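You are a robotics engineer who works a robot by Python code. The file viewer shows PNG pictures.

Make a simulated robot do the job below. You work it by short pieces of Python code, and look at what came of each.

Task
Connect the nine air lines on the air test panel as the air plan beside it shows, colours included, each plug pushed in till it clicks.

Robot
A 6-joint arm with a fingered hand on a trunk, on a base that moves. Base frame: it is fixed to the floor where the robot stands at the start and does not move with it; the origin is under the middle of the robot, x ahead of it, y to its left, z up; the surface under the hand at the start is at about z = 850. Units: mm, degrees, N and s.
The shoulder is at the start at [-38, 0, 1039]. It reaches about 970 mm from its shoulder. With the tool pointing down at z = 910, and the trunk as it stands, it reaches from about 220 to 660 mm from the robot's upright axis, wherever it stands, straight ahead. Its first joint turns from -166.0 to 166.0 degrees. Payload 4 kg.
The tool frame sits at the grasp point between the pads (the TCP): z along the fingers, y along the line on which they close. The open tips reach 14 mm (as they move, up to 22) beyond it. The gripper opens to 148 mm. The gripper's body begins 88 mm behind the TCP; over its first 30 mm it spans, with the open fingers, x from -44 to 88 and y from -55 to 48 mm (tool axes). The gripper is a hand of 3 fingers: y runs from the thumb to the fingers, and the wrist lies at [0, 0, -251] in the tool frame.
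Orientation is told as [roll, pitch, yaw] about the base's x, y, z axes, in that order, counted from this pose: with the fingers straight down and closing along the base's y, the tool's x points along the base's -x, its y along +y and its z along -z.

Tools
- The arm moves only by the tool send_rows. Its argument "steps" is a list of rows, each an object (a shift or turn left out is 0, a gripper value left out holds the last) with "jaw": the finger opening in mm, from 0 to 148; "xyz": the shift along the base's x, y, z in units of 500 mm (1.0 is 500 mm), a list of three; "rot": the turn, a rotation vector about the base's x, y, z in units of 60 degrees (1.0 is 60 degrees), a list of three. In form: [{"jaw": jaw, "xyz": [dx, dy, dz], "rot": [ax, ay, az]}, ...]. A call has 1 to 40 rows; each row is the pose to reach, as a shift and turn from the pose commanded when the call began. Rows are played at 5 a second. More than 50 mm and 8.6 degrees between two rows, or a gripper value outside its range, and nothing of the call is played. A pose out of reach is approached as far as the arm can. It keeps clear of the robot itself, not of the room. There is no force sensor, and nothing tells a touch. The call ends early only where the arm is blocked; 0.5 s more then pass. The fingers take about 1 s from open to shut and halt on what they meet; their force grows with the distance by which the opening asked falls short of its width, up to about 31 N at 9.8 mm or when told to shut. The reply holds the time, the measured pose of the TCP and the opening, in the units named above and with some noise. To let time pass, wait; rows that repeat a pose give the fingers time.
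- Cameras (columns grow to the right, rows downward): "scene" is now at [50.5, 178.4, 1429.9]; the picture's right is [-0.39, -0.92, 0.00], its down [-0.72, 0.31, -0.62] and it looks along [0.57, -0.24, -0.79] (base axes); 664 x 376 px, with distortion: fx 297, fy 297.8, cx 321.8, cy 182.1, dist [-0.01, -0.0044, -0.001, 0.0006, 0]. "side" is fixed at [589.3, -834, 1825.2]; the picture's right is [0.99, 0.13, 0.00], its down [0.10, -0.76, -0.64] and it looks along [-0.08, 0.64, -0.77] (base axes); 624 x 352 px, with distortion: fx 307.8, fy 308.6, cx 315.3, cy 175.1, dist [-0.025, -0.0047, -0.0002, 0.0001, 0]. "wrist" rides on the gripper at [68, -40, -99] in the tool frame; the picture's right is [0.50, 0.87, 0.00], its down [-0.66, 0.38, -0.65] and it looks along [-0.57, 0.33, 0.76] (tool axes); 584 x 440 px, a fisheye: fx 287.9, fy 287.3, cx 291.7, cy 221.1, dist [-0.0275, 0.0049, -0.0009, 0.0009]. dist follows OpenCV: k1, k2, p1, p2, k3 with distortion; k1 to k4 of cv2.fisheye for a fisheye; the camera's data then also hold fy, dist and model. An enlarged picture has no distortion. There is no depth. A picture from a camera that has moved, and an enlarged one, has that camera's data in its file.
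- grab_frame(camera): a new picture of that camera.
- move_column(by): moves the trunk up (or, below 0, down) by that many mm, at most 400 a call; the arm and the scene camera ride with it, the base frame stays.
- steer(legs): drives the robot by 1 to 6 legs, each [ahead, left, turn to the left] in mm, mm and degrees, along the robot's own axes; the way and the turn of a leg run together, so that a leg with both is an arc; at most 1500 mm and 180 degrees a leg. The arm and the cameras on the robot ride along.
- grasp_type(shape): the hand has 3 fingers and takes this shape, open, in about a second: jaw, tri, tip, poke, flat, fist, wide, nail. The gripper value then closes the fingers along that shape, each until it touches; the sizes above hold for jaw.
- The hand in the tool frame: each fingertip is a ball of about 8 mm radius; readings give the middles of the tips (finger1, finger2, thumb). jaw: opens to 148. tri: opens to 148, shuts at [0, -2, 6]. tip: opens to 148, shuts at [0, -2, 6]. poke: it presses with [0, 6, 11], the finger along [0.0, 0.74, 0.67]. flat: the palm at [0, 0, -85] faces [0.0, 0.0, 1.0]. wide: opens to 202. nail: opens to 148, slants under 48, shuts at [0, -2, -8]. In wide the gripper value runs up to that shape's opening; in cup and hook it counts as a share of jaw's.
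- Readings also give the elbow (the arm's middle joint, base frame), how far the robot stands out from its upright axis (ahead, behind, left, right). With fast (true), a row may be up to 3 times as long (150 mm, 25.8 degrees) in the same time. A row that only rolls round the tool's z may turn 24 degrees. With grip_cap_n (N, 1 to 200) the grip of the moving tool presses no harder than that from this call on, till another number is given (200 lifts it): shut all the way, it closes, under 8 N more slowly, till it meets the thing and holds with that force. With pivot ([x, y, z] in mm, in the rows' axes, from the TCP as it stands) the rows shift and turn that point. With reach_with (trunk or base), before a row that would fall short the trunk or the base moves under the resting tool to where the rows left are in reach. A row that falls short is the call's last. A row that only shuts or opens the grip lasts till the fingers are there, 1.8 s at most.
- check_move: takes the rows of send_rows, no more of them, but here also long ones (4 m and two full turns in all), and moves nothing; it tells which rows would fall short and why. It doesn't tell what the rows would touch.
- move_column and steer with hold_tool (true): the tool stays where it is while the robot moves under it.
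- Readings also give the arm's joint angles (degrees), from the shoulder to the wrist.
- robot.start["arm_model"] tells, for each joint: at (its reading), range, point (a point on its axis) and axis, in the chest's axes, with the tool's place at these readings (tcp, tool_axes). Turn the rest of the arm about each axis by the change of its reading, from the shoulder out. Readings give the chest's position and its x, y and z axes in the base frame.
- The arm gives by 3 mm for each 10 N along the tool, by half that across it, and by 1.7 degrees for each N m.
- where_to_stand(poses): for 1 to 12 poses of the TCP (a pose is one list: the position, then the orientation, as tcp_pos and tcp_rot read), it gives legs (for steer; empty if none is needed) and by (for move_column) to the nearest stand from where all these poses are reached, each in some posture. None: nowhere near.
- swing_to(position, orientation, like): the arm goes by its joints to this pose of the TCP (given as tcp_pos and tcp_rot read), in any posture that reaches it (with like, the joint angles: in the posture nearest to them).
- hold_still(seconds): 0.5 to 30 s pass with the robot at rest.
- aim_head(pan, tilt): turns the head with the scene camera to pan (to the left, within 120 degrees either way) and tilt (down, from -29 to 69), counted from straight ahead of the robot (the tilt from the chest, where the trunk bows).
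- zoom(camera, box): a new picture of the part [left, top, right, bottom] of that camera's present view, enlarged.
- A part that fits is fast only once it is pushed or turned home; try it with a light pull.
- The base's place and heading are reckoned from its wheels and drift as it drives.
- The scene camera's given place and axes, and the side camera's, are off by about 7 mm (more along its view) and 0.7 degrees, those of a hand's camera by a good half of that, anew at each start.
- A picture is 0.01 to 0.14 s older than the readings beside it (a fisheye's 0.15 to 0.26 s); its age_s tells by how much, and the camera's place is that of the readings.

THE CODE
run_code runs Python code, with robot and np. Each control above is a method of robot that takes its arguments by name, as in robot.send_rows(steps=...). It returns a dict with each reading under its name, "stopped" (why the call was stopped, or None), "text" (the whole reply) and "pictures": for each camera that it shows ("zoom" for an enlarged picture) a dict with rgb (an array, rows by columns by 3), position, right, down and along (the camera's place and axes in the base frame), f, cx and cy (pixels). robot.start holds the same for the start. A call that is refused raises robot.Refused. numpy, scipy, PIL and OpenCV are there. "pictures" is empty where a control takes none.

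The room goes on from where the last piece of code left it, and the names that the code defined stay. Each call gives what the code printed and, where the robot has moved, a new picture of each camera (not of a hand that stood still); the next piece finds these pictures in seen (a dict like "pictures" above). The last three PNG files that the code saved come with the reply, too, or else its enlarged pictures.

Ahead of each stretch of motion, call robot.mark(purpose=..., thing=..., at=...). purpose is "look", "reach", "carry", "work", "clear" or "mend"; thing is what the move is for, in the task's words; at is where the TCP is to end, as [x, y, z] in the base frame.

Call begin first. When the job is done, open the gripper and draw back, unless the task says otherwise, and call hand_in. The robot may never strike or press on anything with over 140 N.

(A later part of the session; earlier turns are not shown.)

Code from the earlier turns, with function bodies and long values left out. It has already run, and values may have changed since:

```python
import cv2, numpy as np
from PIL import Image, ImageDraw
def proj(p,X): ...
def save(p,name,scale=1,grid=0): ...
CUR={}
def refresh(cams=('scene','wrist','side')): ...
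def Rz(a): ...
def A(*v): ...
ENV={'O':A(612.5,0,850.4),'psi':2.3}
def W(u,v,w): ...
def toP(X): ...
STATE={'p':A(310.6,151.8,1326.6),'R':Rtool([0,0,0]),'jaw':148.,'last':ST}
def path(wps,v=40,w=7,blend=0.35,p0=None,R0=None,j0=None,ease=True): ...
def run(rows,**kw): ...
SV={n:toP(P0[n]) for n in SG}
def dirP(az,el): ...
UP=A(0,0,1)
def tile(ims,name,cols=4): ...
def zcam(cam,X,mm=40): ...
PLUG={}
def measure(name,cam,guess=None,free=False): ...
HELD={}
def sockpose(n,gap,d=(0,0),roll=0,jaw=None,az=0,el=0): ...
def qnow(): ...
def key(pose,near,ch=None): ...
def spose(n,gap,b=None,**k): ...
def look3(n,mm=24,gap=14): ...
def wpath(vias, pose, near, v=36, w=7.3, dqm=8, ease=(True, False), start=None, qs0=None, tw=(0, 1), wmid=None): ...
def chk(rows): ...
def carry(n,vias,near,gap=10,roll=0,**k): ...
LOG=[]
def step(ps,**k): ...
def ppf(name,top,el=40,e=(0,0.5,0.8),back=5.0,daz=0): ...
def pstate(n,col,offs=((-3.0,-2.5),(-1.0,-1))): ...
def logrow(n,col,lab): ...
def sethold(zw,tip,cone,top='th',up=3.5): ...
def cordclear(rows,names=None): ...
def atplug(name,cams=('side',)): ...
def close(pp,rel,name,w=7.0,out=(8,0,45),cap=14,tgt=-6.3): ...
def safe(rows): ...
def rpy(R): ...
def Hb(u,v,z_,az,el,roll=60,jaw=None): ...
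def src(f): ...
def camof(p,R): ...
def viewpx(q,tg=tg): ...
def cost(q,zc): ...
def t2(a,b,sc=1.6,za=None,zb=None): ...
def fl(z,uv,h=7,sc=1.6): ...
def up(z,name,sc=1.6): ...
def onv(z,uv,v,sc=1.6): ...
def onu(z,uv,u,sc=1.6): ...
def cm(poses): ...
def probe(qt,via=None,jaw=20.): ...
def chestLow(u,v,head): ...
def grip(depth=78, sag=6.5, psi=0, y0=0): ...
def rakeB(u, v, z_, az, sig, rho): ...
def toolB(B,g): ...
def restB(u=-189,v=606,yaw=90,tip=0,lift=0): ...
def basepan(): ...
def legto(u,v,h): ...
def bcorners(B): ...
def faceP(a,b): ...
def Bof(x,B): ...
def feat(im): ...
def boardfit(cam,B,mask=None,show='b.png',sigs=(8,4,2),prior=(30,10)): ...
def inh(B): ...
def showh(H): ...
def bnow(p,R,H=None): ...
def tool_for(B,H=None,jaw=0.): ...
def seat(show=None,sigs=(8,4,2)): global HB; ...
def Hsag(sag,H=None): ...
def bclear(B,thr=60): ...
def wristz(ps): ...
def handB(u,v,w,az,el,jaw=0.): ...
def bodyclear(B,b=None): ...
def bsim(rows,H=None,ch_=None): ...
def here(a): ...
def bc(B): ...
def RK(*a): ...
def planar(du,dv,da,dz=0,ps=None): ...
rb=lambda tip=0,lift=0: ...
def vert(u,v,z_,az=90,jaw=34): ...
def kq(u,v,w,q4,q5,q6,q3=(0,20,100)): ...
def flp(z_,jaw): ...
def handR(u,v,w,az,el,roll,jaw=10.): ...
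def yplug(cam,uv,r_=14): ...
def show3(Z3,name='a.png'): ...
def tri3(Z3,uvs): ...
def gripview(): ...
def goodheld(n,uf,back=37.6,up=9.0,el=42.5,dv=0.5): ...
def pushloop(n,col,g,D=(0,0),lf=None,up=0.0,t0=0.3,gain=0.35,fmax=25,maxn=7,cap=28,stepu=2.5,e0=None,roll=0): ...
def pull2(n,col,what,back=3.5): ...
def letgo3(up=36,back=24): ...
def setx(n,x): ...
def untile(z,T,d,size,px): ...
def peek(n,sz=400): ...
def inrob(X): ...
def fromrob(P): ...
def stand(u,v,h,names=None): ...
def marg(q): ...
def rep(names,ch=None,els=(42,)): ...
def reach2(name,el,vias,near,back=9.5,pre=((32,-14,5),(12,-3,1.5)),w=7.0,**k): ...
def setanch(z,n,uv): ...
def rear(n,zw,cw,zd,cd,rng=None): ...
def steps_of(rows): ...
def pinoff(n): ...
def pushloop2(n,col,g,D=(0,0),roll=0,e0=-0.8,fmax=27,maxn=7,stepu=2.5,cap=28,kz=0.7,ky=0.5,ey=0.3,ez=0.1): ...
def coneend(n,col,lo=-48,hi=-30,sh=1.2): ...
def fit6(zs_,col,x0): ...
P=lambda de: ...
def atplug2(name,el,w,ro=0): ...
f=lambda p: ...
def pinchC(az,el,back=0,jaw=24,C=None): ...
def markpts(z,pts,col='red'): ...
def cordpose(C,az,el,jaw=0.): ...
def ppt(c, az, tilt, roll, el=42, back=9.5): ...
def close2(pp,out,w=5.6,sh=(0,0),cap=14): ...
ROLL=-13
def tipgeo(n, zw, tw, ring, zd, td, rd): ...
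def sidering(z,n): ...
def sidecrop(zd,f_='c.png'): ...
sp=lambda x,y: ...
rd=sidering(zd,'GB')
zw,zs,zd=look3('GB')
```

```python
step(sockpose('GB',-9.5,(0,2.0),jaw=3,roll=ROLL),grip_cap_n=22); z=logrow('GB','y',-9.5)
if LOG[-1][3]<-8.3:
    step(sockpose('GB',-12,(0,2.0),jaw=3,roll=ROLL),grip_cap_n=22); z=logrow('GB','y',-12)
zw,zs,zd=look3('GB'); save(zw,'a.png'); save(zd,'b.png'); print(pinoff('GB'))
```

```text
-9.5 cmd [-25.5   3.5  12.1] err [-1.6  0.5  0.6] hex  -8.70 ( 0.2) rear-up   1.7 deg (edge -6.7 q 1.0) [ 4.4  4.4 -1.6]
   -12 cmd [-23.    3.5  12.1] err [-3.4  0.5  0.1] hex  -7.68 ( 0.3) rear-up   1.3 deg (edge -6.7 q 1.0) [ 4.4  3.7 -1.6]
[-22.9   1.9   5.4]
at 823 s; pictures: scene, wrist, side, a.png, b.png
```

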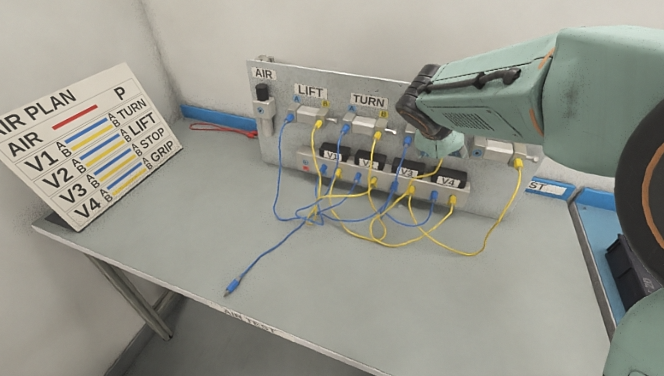

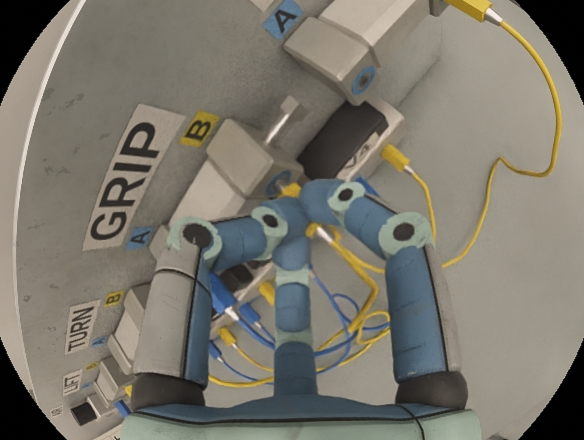

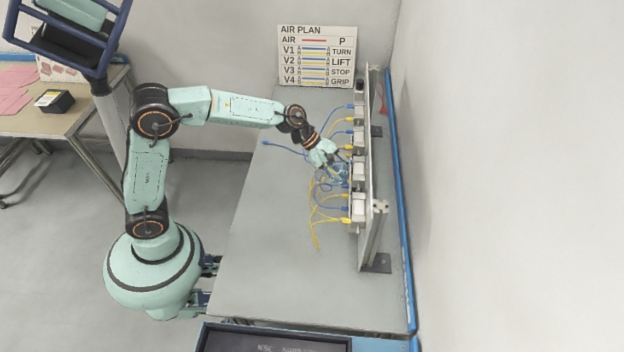

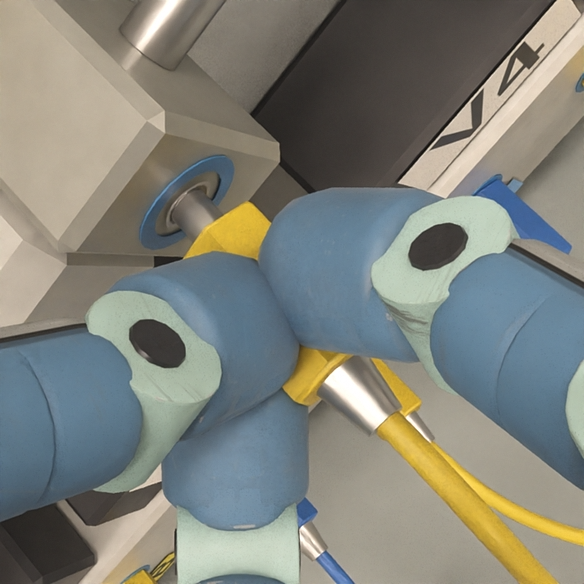

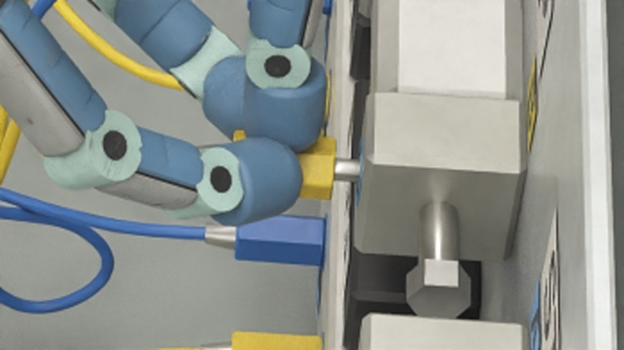

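```python
ok,g,D=pushloop2('GB','y',-12,D=(0,1.7),roll=ROLL,maxn=4,e0=-1.2); print(ok,g,D); save(dict(rgb=LOG[-1][5]),'a.png')
```

```text
-14.5 cmd [-20.5   3.3  11.7] err [-3.9  1.5  0.5] hex  -6.61 ( 0.2) rear-up  -0.9 deg (edge -6.8 q 1.0) [4.4 3.7 0.1]
 -17.0 cmd [-18.    4.1  12.1] err [-5.6 -0.  -0.2] hex  -6.06 ( 0.3) rear-up   nan deg (edge nan q 0.0) [4.4 5.6 1.3]
 -19.5 cmd [-15.5   4.   11.9] err [-5.7  0.1 -0.2] hex  -5.55 ( 0.2) rear-up   nan deg (edge nan q 0.0) [5.4 5.6 1.3]
 -22.0 cmd [-13.    3.9  11.6] err [-4.5 -0.4  1.3] hex  -3.21 ( 0.1) rear-up   nan deg (edge nan q 0.0) [5.4 5.6 1.3]
False -22.0 [0.4 1.6]
at 826 s; pictures: scene, wrist, side, a.png
```

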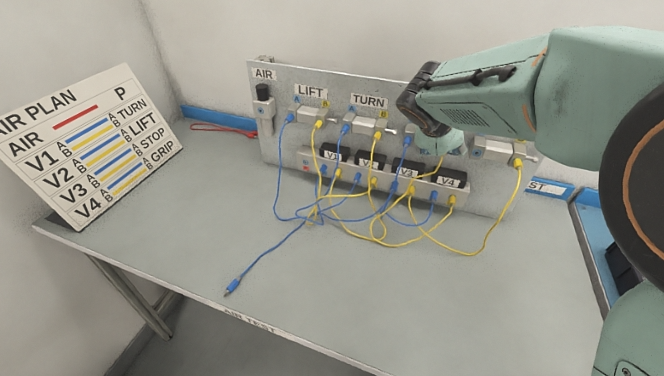

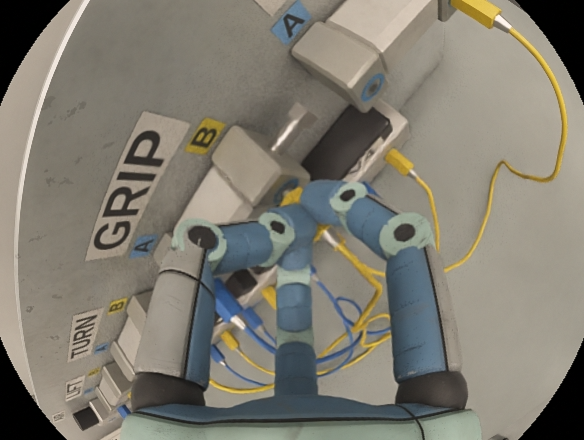

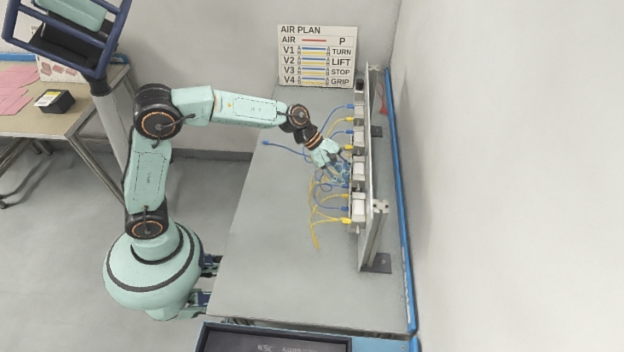

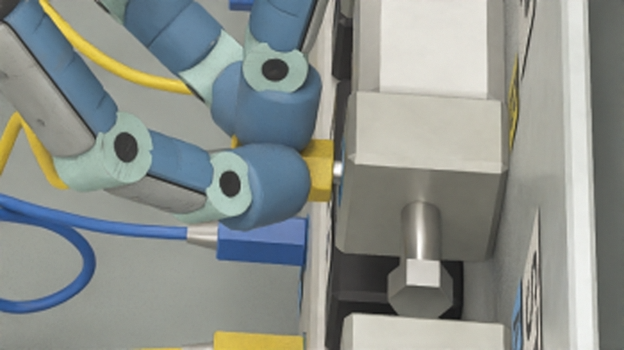

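```python
step(sockpose('GB',-25.5,(0.2,2.1),jaw=2,roll=ROLL),grip_cap_n=28); z=logrow('GB','y',-25.5); save(z,'a.png')
```

```text
-25.5 cmd [-9.5  3.7 12.2] err [-8.  -0.5 -0.5] hex  -1.37 ( 0.1) rear-up   nan deg (edge nan q 0.0) [5.4 5.6 1.3]
at 826 s; pictures: scene, wrist, side, a.png
```

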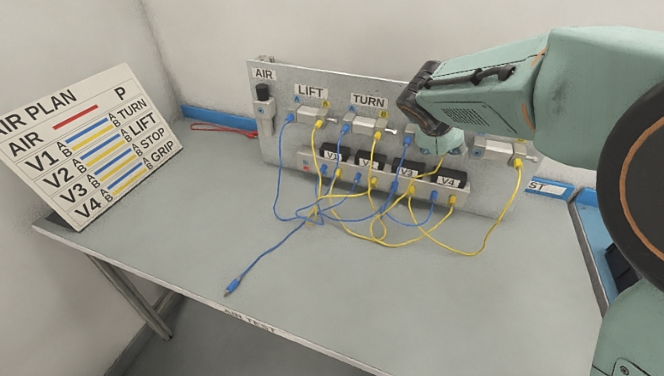

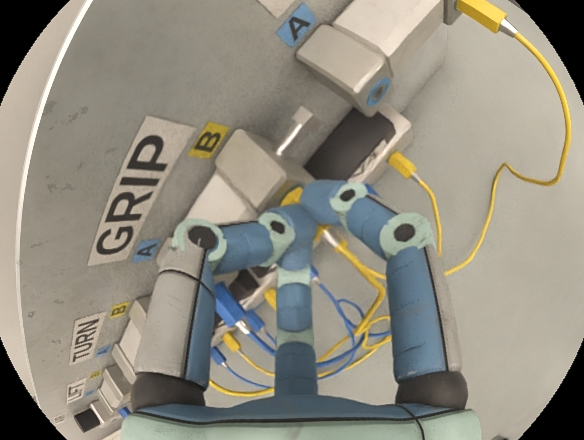

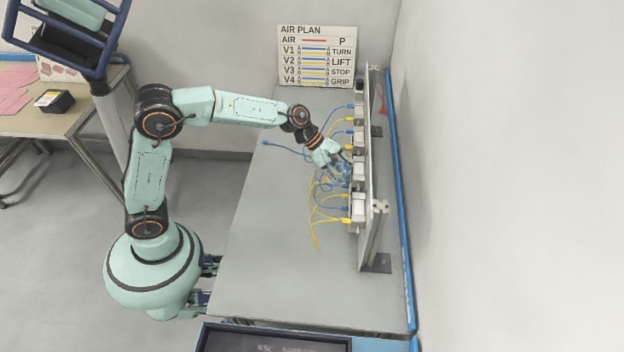

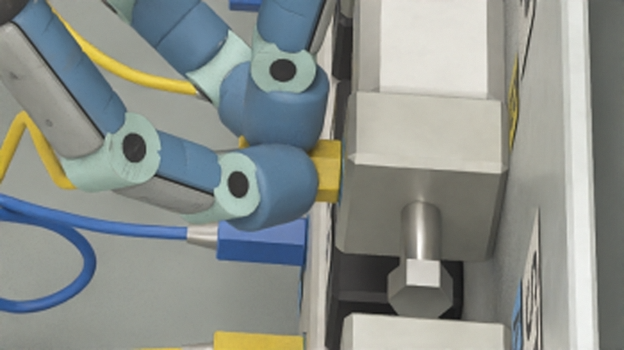

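```python
step(sockpose('GB',-25.0,(-0.8,1.0),jaw=2,roll=ROLL),grip_cap_n=28); z=logrow('GB','y',-25)
z=pull2('GB','y','the yellow plug in GRIP B'); save(z,'a.png'); print(coneend('GB','y'))
refresh(); ims=[measure('B1b','scene'),measure('B1b','side')]; tile(ims,'m.png',2)
```

```text
-25 cmd [-10.    2.7  11.1] err [-7.4  0.3  0.7] hex  -1.33 ( 0.1) rear-up   nan deg (edge nan q 0.0) [5.4 5.6 2.1]
t 827.6 stopped None tcp [607.4, -198.8, 1075.3] [-42.7, 14.6, 91.8] err [ 0.6 -0.1  0.3] [-0.  -0.3  0.1] open 10.6
  pull cmd [-20.9   1.7  10. ] err [ 0.6 -0.2  0.3] hex  -1.22 ( 0.1) rear-up  -1.7 deg (edge -7.1 q 1.0) [ 1.5  1.7 -2.7]
(np.float64(-29.96), np.float64(3.7), np.float64(1.3))
B1b scene [-376.5  145.8  171.1] fit 0.90
B1b side [-374.9  145.8  169.8] fit 0.71
at 828 s; pictures: scene, wrist, side, a.png, m.png
```

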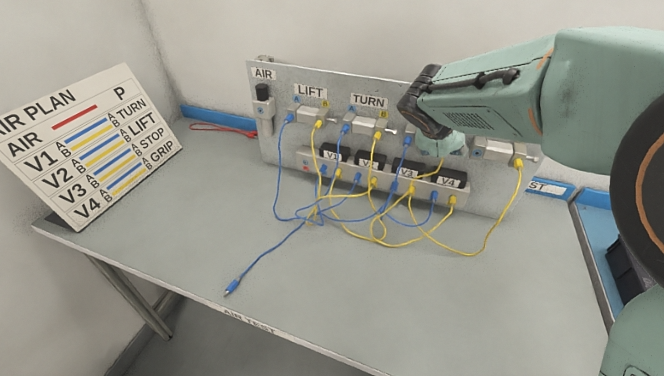

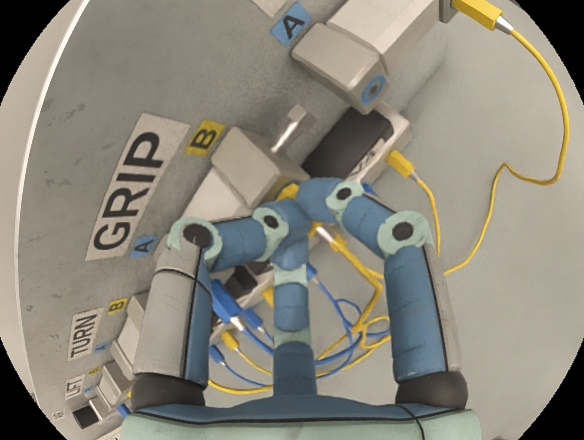

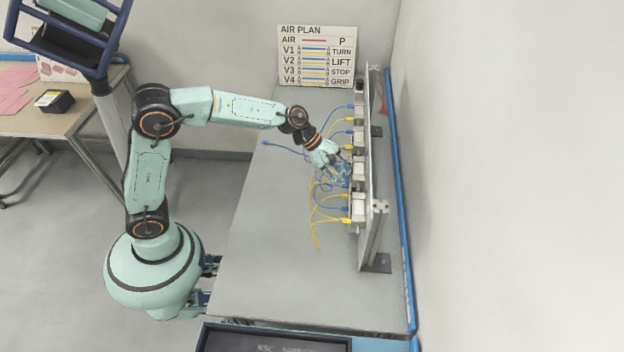

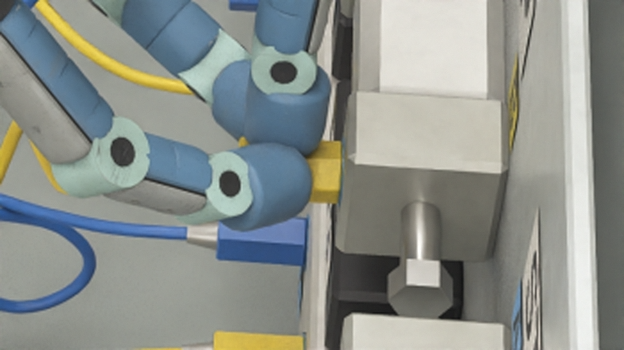

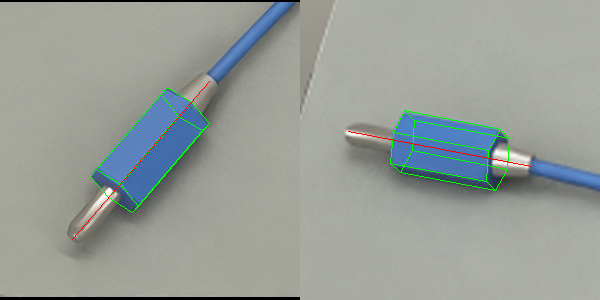

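```python
def letgo4(up=34,back=28):
    p,R=STATE['p'],STATE['R']; d=dirP(0,0); rows=[(p-d*1.2,R,15.),(p-d*6.5+UP*2,R,21.)]
    return rows+path([(p-d*back+UP*up,R,26)],v=16,p0=rows[-1][0],j0=21,ease=False)
r1=letgo4(); robot.mark(purpose='clear',thing='yellow plug in GRIP B',at=r1[-1][0].tolist()); run(r1,grip_cap_n=8)
refresh(); print(coneend('GB','y'),pstate('GB','y')[:2]); z=zcam('side',W(*(SV['GB']-A(20,0,0))),45); save(z,'a.png')
measure('B1b','scene'); P=lambda de:ppf('B1b','th',42+de,back=9.5); pp=P(0)
r2,qs=wpath([(-170,-140,250),(-310,20,160)],P(3)(39,fwd=-14),(33,91,46),ease=(True,False),w=8.2,dqm=9,wmid=(-25,68,-30))
rows=r2+path([P(1)(19,fwd=-4),pp(7)+(7,)],v=15,p0=r2[-1][0],R0=r2[-1][1],j0=r2[-1][2],ease=False); chk(rows); cordclear(rows); print(qs[::3].round())
for p,R_,j in rows[::3]: print(toP(p).round(),toP(p-251*R_[:,2]).round(),end='; ')
```

```text
t 829.1 stopped None tcp [579.7, -200.2, 1110.7] [-42.6, 14.8, 91.7] err [0.9 0.1 1.7] [-0.2 -0.2 -0. ] open 26.3
(np.float64(-35.97), np.float64(-0.8), np.float64(17.3)) (np.float64(-1.2464021198794817), np.float64(0.0926544347278686))
B1b scene [-376.5  145.8  171.1] fit 0.91
31 rows; ik err 0.0 max dq 9 limit margin 26 min|q5| 44 q [-23.2  50.5  62.5  35.3  87.2  47.1] [(-2, 'tip-table', 30), (3, 'finger-table', 30)]
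every row is in reach
cords {'B2': (59, 'hand', 30), 'B3': (56, 'drum', 30), 'Y2': (90, 'drum', 30), 'Y1': (99, 'finger', 3), 'B4': (50, 'finger', 0), 'Y3': (128, 'finger', 0)}
[[  -4.    2.  101.  -48.   44. -122.]
 [ -12.   -1.  104.  -45.   51.  -96.]
 [ -18.   -3.  105.  -39.   57.  -72.]
 [ -25.   -0.  102.  -32.   63.  -48.]
 [ -29.    6.   96.  -23.   69.  -26.]
 [ -31.   14.   89.  -13.   74.   -6.]
 [ -30.   22.   81.   -2.   79.   11.]
 [ -28.   31.   73.   10.   83.   26.]
 [ -25.   40.   66.   24.   86.   40.]]
[ -60. -206.  257.] [-226. -155.  439.]; [-122. -173.  255.] [-273. -126.  449.]; [-174. -136.  249.] [-305.  -96.  459.]; [-223.  -93.  233.] [-324.  -56.  460.]; [-267.  -43.  204.] [-328.   -4.  444.]; [-300.    3.  172.] [-313.   42.  420.]; [-322.   42.  143.] [-283.   74.  389.]; [-338.   80.  111.] [-245.   97.  343.]; [-351.  117.   75.] [-206.  110.  280.]; [-362.  143.   39.] [-183.  115.  213.]; [-370.  144.   18.] [-186.  115.  186.];
at 829 s; pictures: scene, wrist, side, a.png
```

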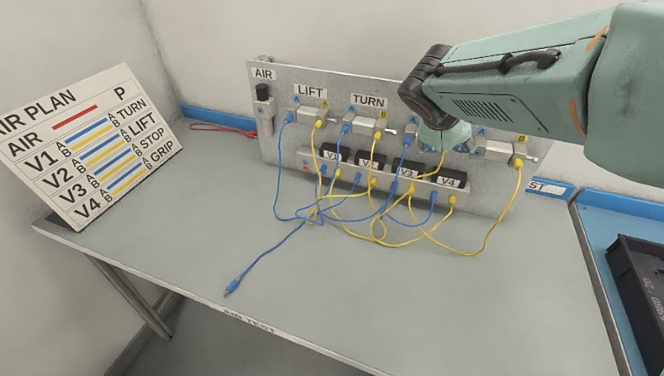

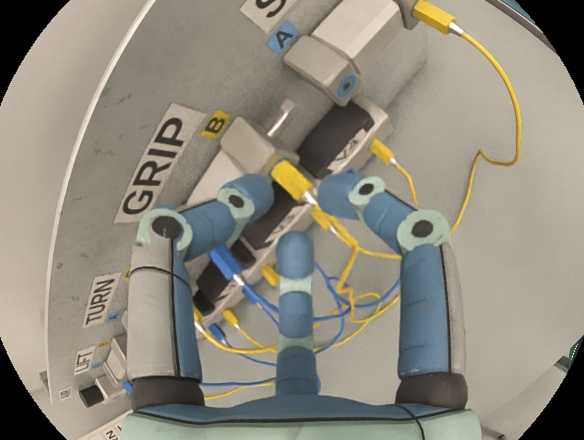

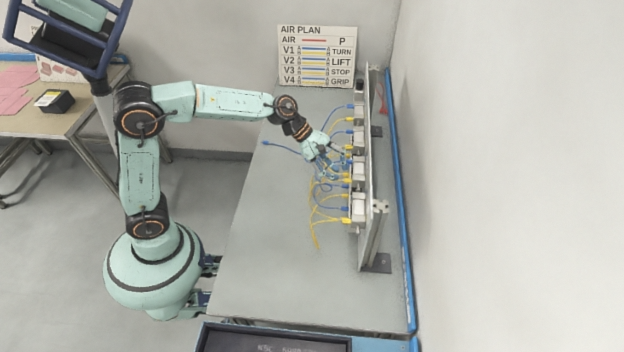

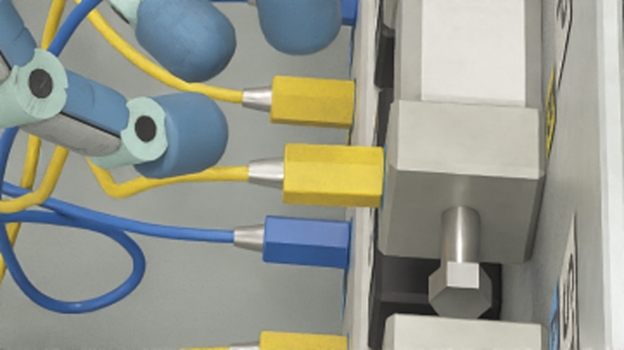

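```python
import time
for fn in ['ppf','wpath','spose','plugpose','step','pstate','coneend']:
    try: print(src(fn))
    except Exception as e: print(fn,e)
for p,R,j in rows[::3]: print(toP(p).round(),round(j,1))
print(PLUG)
```

```text
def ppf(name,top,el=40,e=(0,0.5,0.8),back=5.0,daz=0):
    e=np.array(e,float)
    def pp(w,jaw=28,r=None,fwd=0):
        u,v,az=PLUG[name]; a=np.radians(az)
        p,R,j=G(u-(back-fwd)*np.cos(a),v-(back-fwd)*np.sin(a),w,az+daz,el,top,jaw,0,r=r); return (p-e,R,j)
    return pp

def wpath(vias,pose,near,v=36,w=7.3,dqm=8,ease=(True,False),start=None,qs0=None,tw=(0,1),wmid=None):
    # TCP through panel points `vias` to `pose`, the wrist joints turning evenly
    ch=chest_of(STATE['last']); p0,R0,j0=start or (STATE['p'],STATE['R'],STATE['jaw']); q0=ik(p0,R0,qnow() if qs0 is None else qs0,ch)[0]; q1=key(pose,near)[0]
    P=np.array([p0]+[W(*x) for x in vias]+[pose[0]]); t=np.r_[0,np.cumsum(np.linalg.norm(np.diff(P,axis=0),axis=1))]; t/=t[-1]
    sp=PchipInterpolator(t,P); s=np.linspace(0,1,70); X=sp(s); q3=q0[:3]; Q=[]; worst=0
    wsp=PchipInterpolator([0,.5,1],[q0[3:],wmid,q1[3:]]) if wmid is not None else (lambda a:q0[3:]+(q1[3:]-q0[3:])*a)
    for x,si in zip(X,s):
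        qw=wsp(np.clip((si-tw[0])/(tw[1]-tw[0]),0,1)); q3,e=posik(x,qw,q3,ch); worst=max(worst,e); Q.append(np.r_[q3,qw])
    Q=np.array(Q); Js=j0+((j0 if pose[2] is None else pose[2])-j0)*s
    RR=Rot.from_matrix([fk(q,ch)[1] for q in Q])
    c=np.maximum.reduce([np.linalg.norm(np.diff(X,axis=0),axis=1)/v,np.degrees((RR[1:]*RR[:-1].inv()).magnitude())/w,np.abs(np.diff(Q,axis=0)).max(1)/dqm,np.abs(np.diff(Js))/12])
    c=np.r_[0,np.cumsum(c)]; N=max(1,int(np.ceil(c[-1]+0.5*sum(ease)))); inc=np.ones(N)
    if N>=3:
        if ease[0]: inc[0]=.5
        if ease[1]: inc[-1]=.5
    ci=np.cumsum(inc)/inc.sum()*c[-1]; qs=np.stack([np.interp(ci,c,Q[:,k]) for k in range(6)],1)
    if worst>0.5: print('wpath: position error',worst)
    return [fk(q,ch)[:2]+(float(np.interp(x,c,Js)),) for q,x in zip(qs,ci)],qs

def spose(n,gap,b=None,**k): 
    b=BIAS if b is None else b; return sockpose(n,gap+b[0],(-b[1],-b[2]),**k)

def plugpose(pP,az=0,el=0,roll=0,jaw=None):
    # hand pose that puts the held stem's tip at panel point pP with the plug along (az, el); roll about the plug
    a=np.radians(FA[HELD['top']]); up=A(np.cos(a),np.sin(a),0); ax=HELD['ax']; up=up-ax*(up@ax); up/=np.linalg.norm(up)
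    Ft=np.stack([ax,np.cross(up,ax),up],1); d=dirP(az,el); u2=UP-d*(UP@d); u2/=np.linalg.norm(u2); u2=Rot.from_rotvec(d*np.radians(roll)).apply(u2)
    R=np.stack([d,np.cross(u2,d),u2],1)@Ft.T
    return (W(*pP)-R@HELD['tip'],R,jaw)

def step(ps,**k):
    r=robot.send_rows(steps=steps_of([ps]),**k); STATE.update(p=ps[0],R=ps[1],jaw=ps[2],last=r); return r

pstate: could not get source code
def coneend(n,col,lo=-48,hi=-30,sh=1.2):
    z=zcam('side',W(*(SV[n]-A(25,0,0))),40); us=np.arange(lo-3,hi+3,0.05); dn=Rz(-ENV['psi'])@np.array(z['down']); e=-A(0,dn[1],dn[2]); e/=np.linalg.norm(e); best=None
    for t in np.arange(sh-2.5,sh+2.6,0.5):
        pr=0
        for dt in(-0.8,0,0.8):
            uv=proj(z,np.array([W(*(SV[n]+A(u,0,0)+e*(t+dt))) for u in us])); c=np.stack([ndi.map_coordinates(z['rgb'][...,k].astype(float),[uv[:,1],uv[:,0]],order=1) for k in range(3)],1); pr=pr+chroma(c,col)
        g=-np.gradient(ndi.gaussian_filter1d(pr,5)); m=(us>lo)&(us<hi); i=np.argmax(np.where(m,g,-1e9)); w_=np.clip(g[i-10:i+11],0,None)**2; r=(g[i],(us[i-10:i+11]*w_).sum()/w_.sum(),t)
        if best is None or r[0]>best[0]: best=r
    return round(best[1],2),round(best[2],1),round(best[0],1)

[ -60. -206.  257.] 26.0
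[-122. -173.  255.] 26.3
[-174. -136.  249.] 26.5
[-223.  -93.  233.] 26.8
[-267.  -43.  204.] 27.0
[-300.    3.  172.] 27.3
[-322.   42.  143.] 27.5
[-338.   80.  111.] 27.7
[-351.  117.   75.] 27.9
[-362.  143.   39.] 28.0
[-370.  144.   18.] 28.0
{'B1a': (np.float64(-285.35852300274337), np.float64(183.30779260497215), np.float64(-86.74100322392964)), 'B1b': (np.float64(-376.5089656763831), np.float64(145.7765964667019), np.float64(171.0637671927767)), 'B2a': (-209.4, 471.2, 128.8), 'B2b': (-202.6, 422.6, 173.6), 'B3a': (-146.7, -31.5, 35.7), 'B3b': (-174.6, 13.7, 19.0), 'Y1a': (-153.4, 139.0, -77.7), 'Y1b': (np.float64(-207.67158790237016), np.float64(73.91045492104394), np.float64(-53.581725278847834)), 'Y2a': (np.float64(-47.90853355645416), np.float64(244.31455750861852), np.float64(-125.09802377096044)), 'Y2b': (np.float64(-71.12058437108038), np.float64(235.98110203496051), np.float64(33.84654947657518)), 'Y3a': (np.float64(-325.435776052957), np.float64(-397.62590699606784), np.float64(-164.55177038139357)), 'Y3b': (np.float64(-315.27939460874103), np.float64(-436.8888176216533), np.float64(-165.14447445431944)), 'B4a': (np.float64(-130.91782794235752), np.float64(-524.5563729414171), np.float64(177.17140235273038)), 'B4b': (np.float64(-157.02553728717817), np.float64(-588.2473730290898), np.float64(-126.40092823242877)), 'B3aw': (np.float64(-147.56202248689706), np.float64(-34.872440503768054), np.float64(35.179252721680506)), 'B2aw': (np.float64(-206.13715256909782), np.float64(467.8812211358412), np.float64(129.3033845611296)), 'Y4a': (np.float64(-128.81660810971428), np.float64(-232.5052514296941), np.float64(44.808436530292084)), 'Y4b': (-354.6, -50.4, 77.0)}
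at 829 s; pictures: none, as the robot has not moved
```

```python
safe(rows)
robot.mark(purpose='reach',thing='free plug of the blue line from V3 A',at=rows[-1][0].tolist())
r=run(rows,grip_cap_n=8); print(r['stopped'],qnow().round())
rel=atplug('B1b')
```

```text
t 835.7 stopped None tcp [239.0, 135.1, 869.3] [-48.0, -0.4, -95.8] err [ 0.9 -0.8 -0.9] [-0.4  0.  -0.1] open 28.0
None [-23.  51.  62.  35.  88.  48.]
B1b wrist [-375.6  147.2  172.1] fit 0.74
tips mid [-10.    1.6   5.2] wrist fit [-0.7 -1.6] -> tips rel. plug [-9.3  3.1] daz 1.0
at 836 s; pictures: scene, wrist, side, m.png
```

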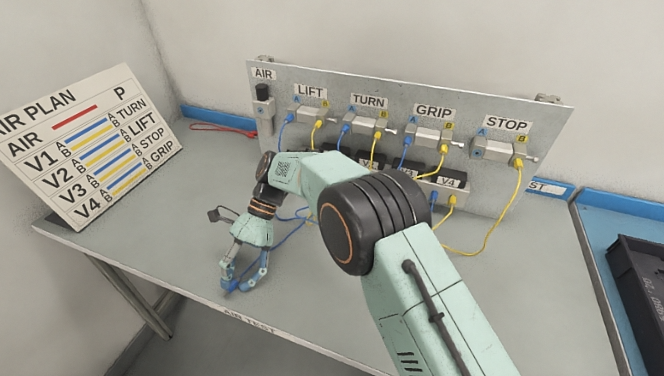

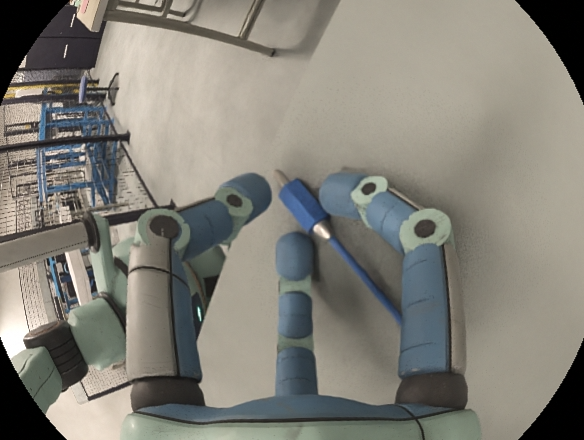

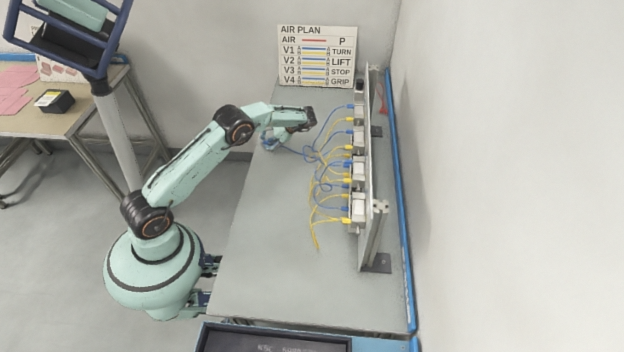

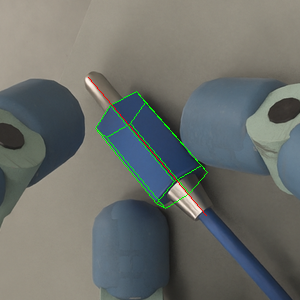

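```python
zs0=robot.zoom(camera='side',box=[255,95,375,255])['pictures']['zoom']; save(zs0,'c.png')
robot.mark(purpose='reach',thing='free plug of the blue line from V3 A',at=pp(5.5)[0].tolist())
close(pp,rel,'B1b',w=5.5,out=(-4,16,48),tgt=-8.7); zw=gripview()
```

```text
t 846.3 stopped None tcp [238.8, 137.8, 867.6] [-48.0, -0.4, -95.8] err [-1.1 -0.6  1.3] [-0.4  0.  -0.1] open 19.2
[[13.3, 4.9, 3.8], [-13.2, 4.4, 4.7], [-0.1, -9.5, 2.9]]
t 847.9 stopped None tcp [243.2, 123.6, 914.4] [-47.9, -0.2, -95.8] err [0.9 1.5 0.1] [-0.2 -0.1 -0.1] open 15.5
[[11.1, 2.3, 3.6], [-11.0, 1.6, 2.9], [-0.3, -5.6, 1.4]]
at 848 s; pictures: scene, wrist, side, c.png, a.png, b.png
```

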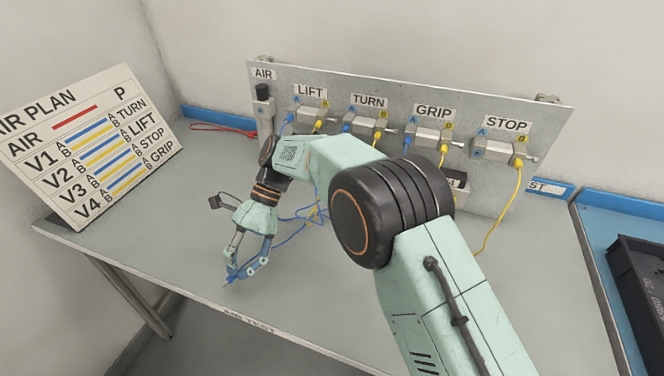

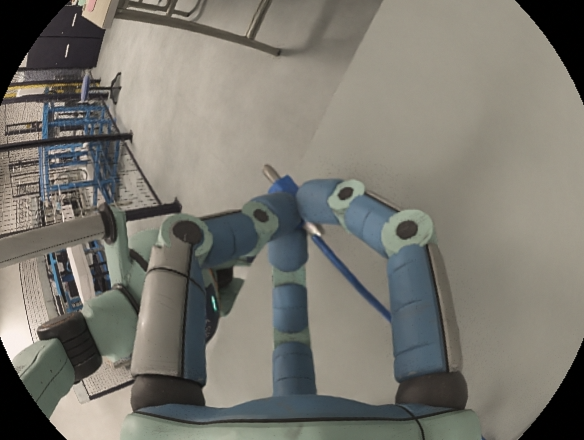

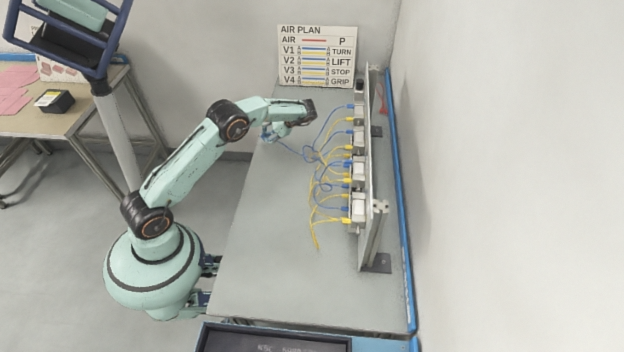

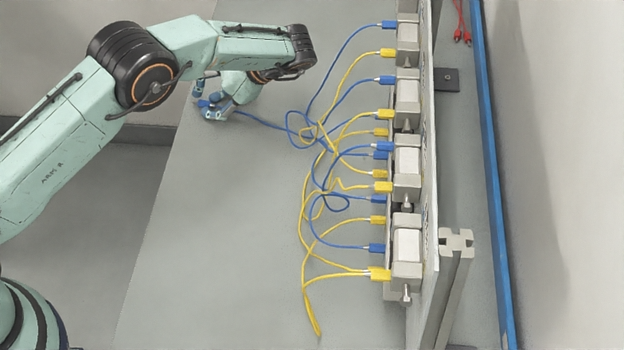

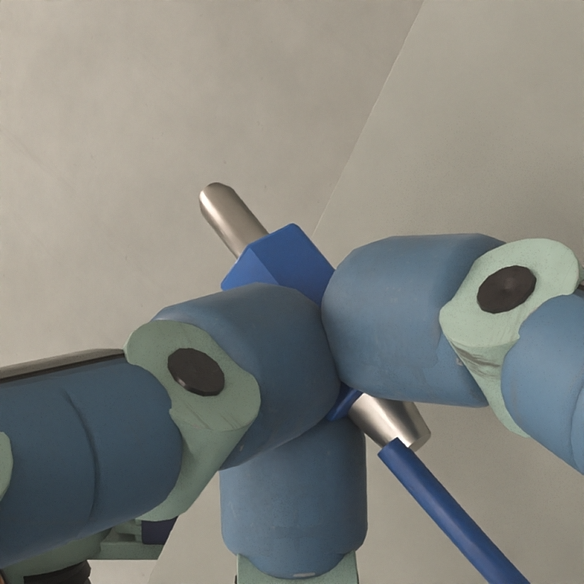

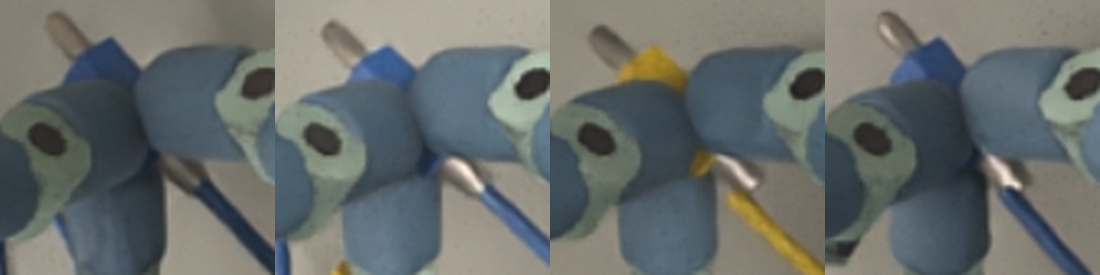

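```python
zd=zcam('side',W(-160,-20,40),150); zs=zcam('scene',W(-200,60,30),150)
save(zd,'a.png'); save(zs,'b.png')
im=Image.fromarray(CUR['wrist']['rgb']); print(im.size)
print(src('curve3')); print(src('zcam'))
```

```text
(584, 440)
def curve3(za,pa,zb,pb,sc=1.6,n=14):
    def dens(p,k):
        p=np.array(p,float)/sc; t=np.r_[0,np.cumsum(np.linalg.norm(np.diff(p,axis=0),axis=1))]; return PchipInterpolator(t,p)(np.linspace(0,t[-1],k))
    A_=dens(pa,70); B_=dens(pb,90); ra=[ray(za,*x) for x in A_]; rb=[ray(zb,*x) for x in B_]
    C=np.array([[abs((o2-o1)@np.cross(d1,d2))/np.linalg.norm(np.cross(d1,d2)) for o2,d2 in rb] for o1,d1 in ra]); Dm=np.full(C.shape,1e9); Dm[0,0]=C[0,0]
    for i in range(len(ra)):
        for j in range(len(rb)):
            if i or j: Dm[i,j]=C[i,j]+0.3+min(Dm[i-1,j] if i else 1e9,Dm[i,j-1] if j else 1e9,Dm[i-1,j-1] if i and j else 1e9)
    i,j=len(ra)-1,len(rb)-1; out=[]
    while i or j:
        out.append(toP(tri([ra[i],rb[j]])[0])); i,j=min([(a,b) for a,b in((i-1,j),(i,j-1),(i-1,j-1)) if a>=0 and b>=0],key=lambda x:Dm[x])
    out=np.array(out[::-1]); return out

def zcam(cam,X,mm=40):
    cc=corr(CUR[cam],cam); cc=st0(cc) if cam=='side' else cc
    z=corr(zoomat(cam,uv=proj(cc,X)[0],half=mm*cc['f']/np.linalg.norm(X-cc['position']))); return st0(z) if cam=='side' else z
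at 848 s; pictures: a.png, b.png
```

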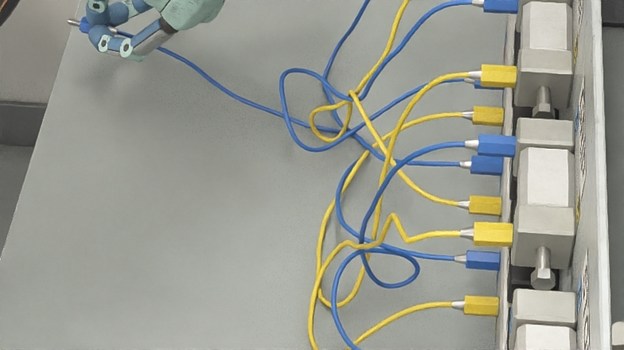

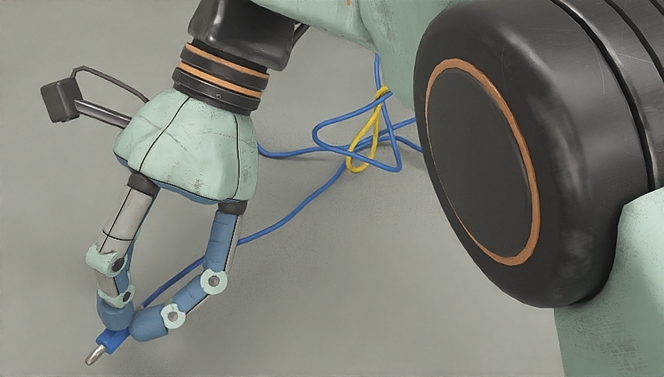

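```python
from PIL import ImageDraw
def lab(z,fn,sc=2):
    im=Image.fromarray(z['rgb']).resize((z['rgb'].shape[1]*sc,z['rgb'].shape[0]*sc),Image.LANCZOS); dr=ImageDraw.Draw(im)
    for n_,x in SV.items():
        uv=proj(z,np.array([W(*x)]))[0]*sc; dr.text((uv[0]+4,uv[1]-5),n_,fill=(255,0,0))
    im.save(fn)
zd=zcam('side',W(-120,-110,70),230); lab(zd,'a.png')
zd2=zcam('side',W(-130,-10,40),110); lab(zd2,'b.png')
print(SV)
```

```text
{'AIR': array([  0. , 258.3, 213.3]), 'LA': array([  0. , 168.2, 213.3]), 'LB': array([  0. ,  88.1, 213.3]), 'TA': array([  0. ,  18. , 213.3]), 'TB': array([  0. , -62.1, 213.3]), 'GA': array([   0. , -132.2,  213.3]), 'P': array([  0. , 133.2,  73. ]), 'V1A': array([ 0. , 75.1, 73. ]), 'V1B': array([ 0., 31., 73.]), 'GB': array([   0. , -212.3,  213.3]), 'SA': array([   0. , -282.4,  213.3]), 'SB': array([   0. , -362.6,  213.3]), 'V2A': array([  0., -25.,  73.]), 'V2B': array([  0. , -69.1,  73. ]), 'V3A': array([   0. , -125.2,   73. ]), 'V3B': array([   0. , -169.3,   73. ]), 'V4A': array([   0. , -225.4,   73. ]), 'V4B': array([   0. , -269.5,   73. ])}
at 848 s; pictures: a.png, b.png
```

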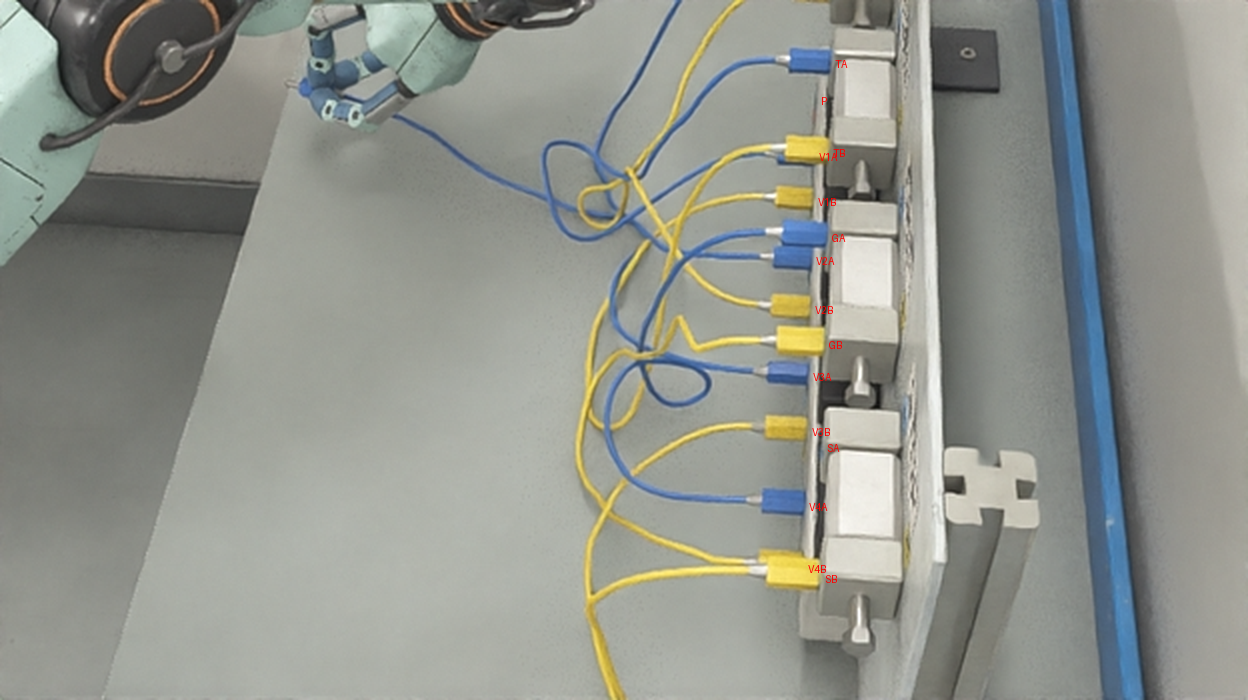

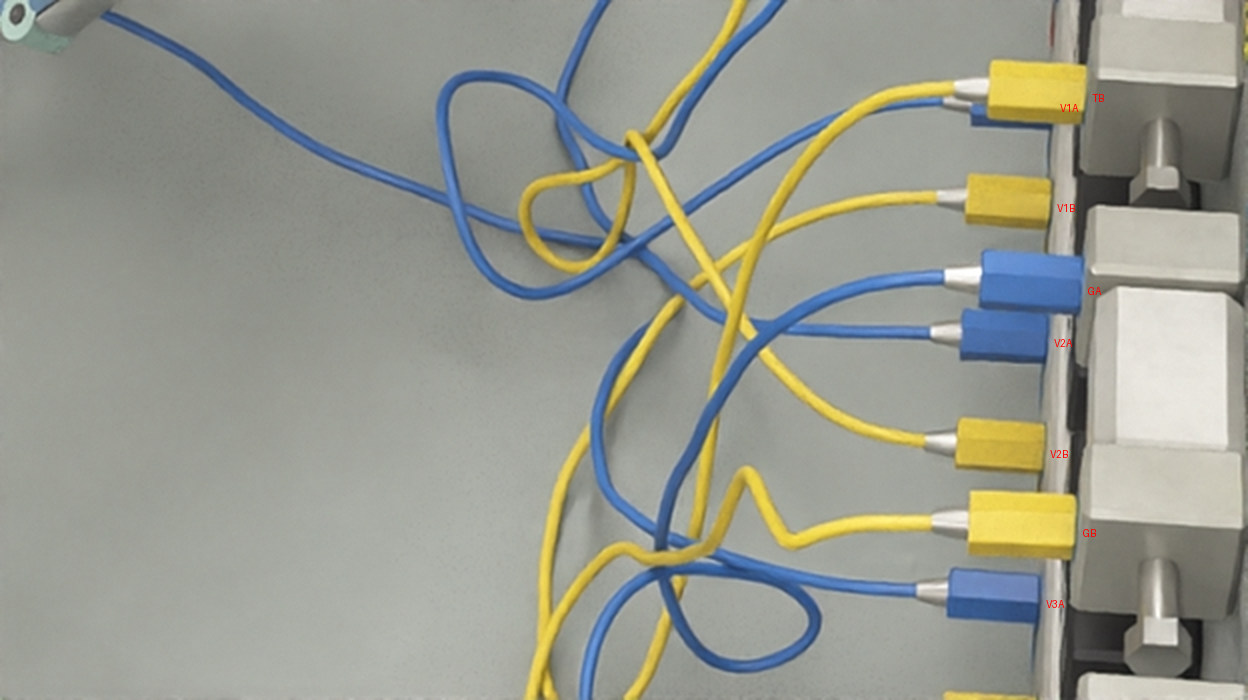

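```python
sethold(zw,(212,194),(414,440),up=3)
n='SA'; col='b'; BIAS=A(0,0.3,0.5); ROLL=-12
print(qnow().round()); print(toP(STATE['p']).round())
for ro in (-16,-12,-6,0):
    ps=spose(n,40,roll=ro); print(ro,key(ps,(-45,25,-133))[0].round(), key(spose(n,-10,roll=ro),(-45,25,-133))[0].round())
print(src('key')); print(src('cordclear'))
```

```text
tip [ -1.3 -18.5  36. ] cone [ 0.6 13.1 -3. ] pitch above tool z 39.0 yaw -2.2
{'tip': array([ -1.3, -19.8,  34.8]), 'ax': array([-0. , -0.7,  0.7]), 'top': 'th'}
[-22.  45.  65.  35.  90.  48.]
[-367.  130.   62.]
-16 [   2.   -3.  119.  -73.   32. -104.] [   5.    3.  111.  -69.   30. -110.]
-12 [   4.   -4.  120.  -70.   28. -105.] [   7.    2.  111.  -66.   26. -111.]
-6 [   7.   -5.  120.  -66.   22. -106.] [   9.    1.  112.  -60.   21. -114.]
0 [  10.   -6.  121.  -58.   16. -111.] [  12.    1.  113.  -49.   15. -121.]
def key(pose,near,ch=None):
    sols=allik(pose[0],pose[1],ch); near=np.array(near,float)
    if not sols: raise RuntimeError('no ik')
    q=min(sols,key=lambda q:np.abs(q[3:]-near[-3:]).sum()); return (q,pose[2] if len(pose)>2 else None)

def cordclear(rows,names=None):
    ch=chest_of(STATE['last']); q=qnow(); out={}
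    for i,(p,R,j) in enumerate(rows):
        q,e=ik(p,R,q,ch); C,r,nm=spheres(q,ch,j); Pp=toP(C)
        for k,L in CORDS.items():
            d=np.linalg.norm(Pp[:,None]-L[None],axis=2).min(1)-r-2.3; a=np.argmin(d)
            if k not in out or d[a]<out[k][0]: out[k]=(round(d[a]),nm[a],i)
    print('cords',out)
at 848 s; pictures: none, as the robot has not moved
```

```python
def pazel(R):
    d_=Rz(-ENV['psi'])@(R@HELD['ax']); return np.degrees(np.arctan2(d_[1],d_[0])),np.degrees(np.arcsin(d_[2]))
vias=[(-372,30,105),(-330,-140,185),(-215,-262,222)]
for wm in [(45,55,-30),(20,60,-30),(0,65,-30),(-10,55,-30),(10,75,-40),(30,70,-50),(-20,70,-20)]:
    rows,qs=wpath(vias,spose(n,40,b=BIAS+A(0,0,-6),roll=-12),(-70,28,-105),wmid=wm)
    print(wm,len(rows),[tuple(int(x) for x in np.round(pazel(R))) for p,R,j in rows[::3]])
    print('   zdown',[int(np.degrees(np.arcsin(-R[2,2]))) for p,R,j in rows[::3]])
```

```text
(45, 55, -30) 39 [(173, 1), (171, -1), (169, -14), (165, -32), (162, -53), (-176, -71), (-108, -73), (-74, -59), (-58, -45), (-46, -31), (-35, -18), (-22, -8), (-9, -2)]
   zdown [41, 40, 46, 52, 56, 60, 64, 65, 64, 60, 55, 49, 43]
(20, 60, -30) 34 [(174, 0), (-178, -8), (-171, -24), (-162, -42), (-141, -58), (-100, -60), (-71, -49), (-54, -35), (-41, -22), (-28, -11), (-14, -3), (0, 0)]
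   zdown [42, 47, 56, 67, 74, 75, 71, 65, 58, 51, 45, 39]
(0, 65, -30) 31 [(175, -1), (-170, -11), (-156, -24), (-139, -38), (-113, -47), (-83, -46), (-60, -34), (-44, -21), (-30, -11), (-15, -3), (0, 0)]
   zdown [42, 50, 61, 73, 86, 81, 68, 59, 51, 45, 39]
(-10, 55, -30) 31 [(176, -2), (-171, -15), (-155, -29), (-136, -42), (-109, -50), (-77, -48), (-54, -35), (-41, -21), (-28, -10), (-14, -3), (0, 0)]
   zdown [43, 55, 66, 78, 87, 77, 65, 56, 50, 44, 39]
(10, 75, -40) 31 [(175, 0), (-172, -3), (-159, -15), (-145, -31), (-123, -44), (-93, -46), (-67, -37), (-48, -25), (-32, -14), (-16, -5), (0, 0)]
   zdown [41, 42, 50, 61, 74, 87, 76, 65, 55, 46, 39]
(30, 70, -50) 35 [(175, 0), (-174, -2), (-166, -11), (-161, -28), (-156, -48), (-128, -63), (-86, -58), (-62, -45), (-46, -31), (-33, -18), (-20, -8), (-5, -1)]
   zdown [41, 41, 44, 51, 60, 70, 78, 75, 67, 58, 49, 42]
(-20, 70, -20) 29 [(176, -2), (-166, -13), (-146, -23), (-125, -31), (-100, -35), (-75, -31), (-55, -21), (-38, -11), (-22, -4), (-6, 0)]
   zdown [43, 55, 64, 73, 75, 69, 59, 51, 45, 41]
at 848 s; pictures: none, as the robot has not moved
```

```python
for wm in [(-25,80,-20),(-30,75,-25),(-25,85,-30),(-35,80,-15),(-20,80,-30)]:
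    rows,qs=wpath(vias,spose(n,40,b=BIAS+A(0,0,-6),roll=-12),(-70,28,-105),wmid=wm)
    print(wm,len(rows),[tuple(int(x) for x in np.round(pazel(R))) for p,R,j in rows[::3]])
rows=carry(n,vias,(-70,28,-105),roll=-12,wmid=(-25,80,-25)); print(); cordclear(rows)
print([tuple(int(x) for x in np.round(pazel(R))) for p,R,j in rows[::2]])
```

```text
(-25, 80, -20) 28 [(176, -2), (-165, -12), (-144, -20), (-122, -24), (-98, -24), (-76, -20), (-56, -13), (-37, -6), (-18, -2), (0, 0)]
(-30, 75, -25) 28 [(176, -2), (-165, -13), (-144, -20), (-121, -25), (-98, -26), (-75, -23), (-54, -16), (-36, -7), (-18, -2), (0, 0)]
(-25, 85, -30) 28 [(176, -2), (-165, -11), (-145, -18), (-123, -21), (-101, -21), (-80, -17), (-59, -12), (-39, -7), (-19, -3), (0, 0)]
(-35, 80, -15) 28 [(176, -2), (-165, -14), (-144, -21), (-120, -23), (-97, -21), (-76, -16), (-56, -9), (-38, -3), (-19, 0), (0, 0)]
(-20, 80, -30) 28 [(176, -2), (-165, -11), (-145, -18), (-123, -24), (-100, -27), (-77, -24), (-56, -17), (-37, -9), (-18, -3), (0, 0)]
31 rows; ik err 0.0 max dq 7 limit margin 24 min|q5| 27 q [   5.9   -0.1  114.6  -68.    26.9 -108.3] []
every row is in reach
[[ -23.   44.   66.   33.   90.   46.]
 [ -30.    2.  108.  -25.   80.  -25.]
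 [   4.   -4.  119.  -69.   28. -107.]]
[-406.  123.   57.] [-406.   77.   68.] [-405.   32.   80.] [-400.  -11.   94.] [-388.  -54.  111.] [-371.  -97.  129.] [-349. -137.  147.] [-325. -175.  163.] [-293. -215.  179.] [-248. -258.  195.] [-200. -283.  206.] [-157. -287.  212.] [-111. -287.  216.] [ -64. -285.  218.] [ -26. -283.  215.] [ -10. -283.  213.] 
cords {'B2': (69, 'hand', 0), 'B3': (91, 'drum', 0), 'Y2': (111, 'hand', 0), 'Y1': (133, 'drum', 0), 'B4': (102, 'finger', 30), 'Y3': (50, 'finger', 30)}
[(176, -2), (-171, -9), (-158, -14), (-144, -19), (-130, -22), (-115, -24), (-99, -25), (-84, -22), (-70, -19), (-56, -14), (-44, -9), (-31, -5), (-19, -2), (-6, 0), (0, 0), (0, 0)]
at 848 s; pictures: scene, wrist, side
```

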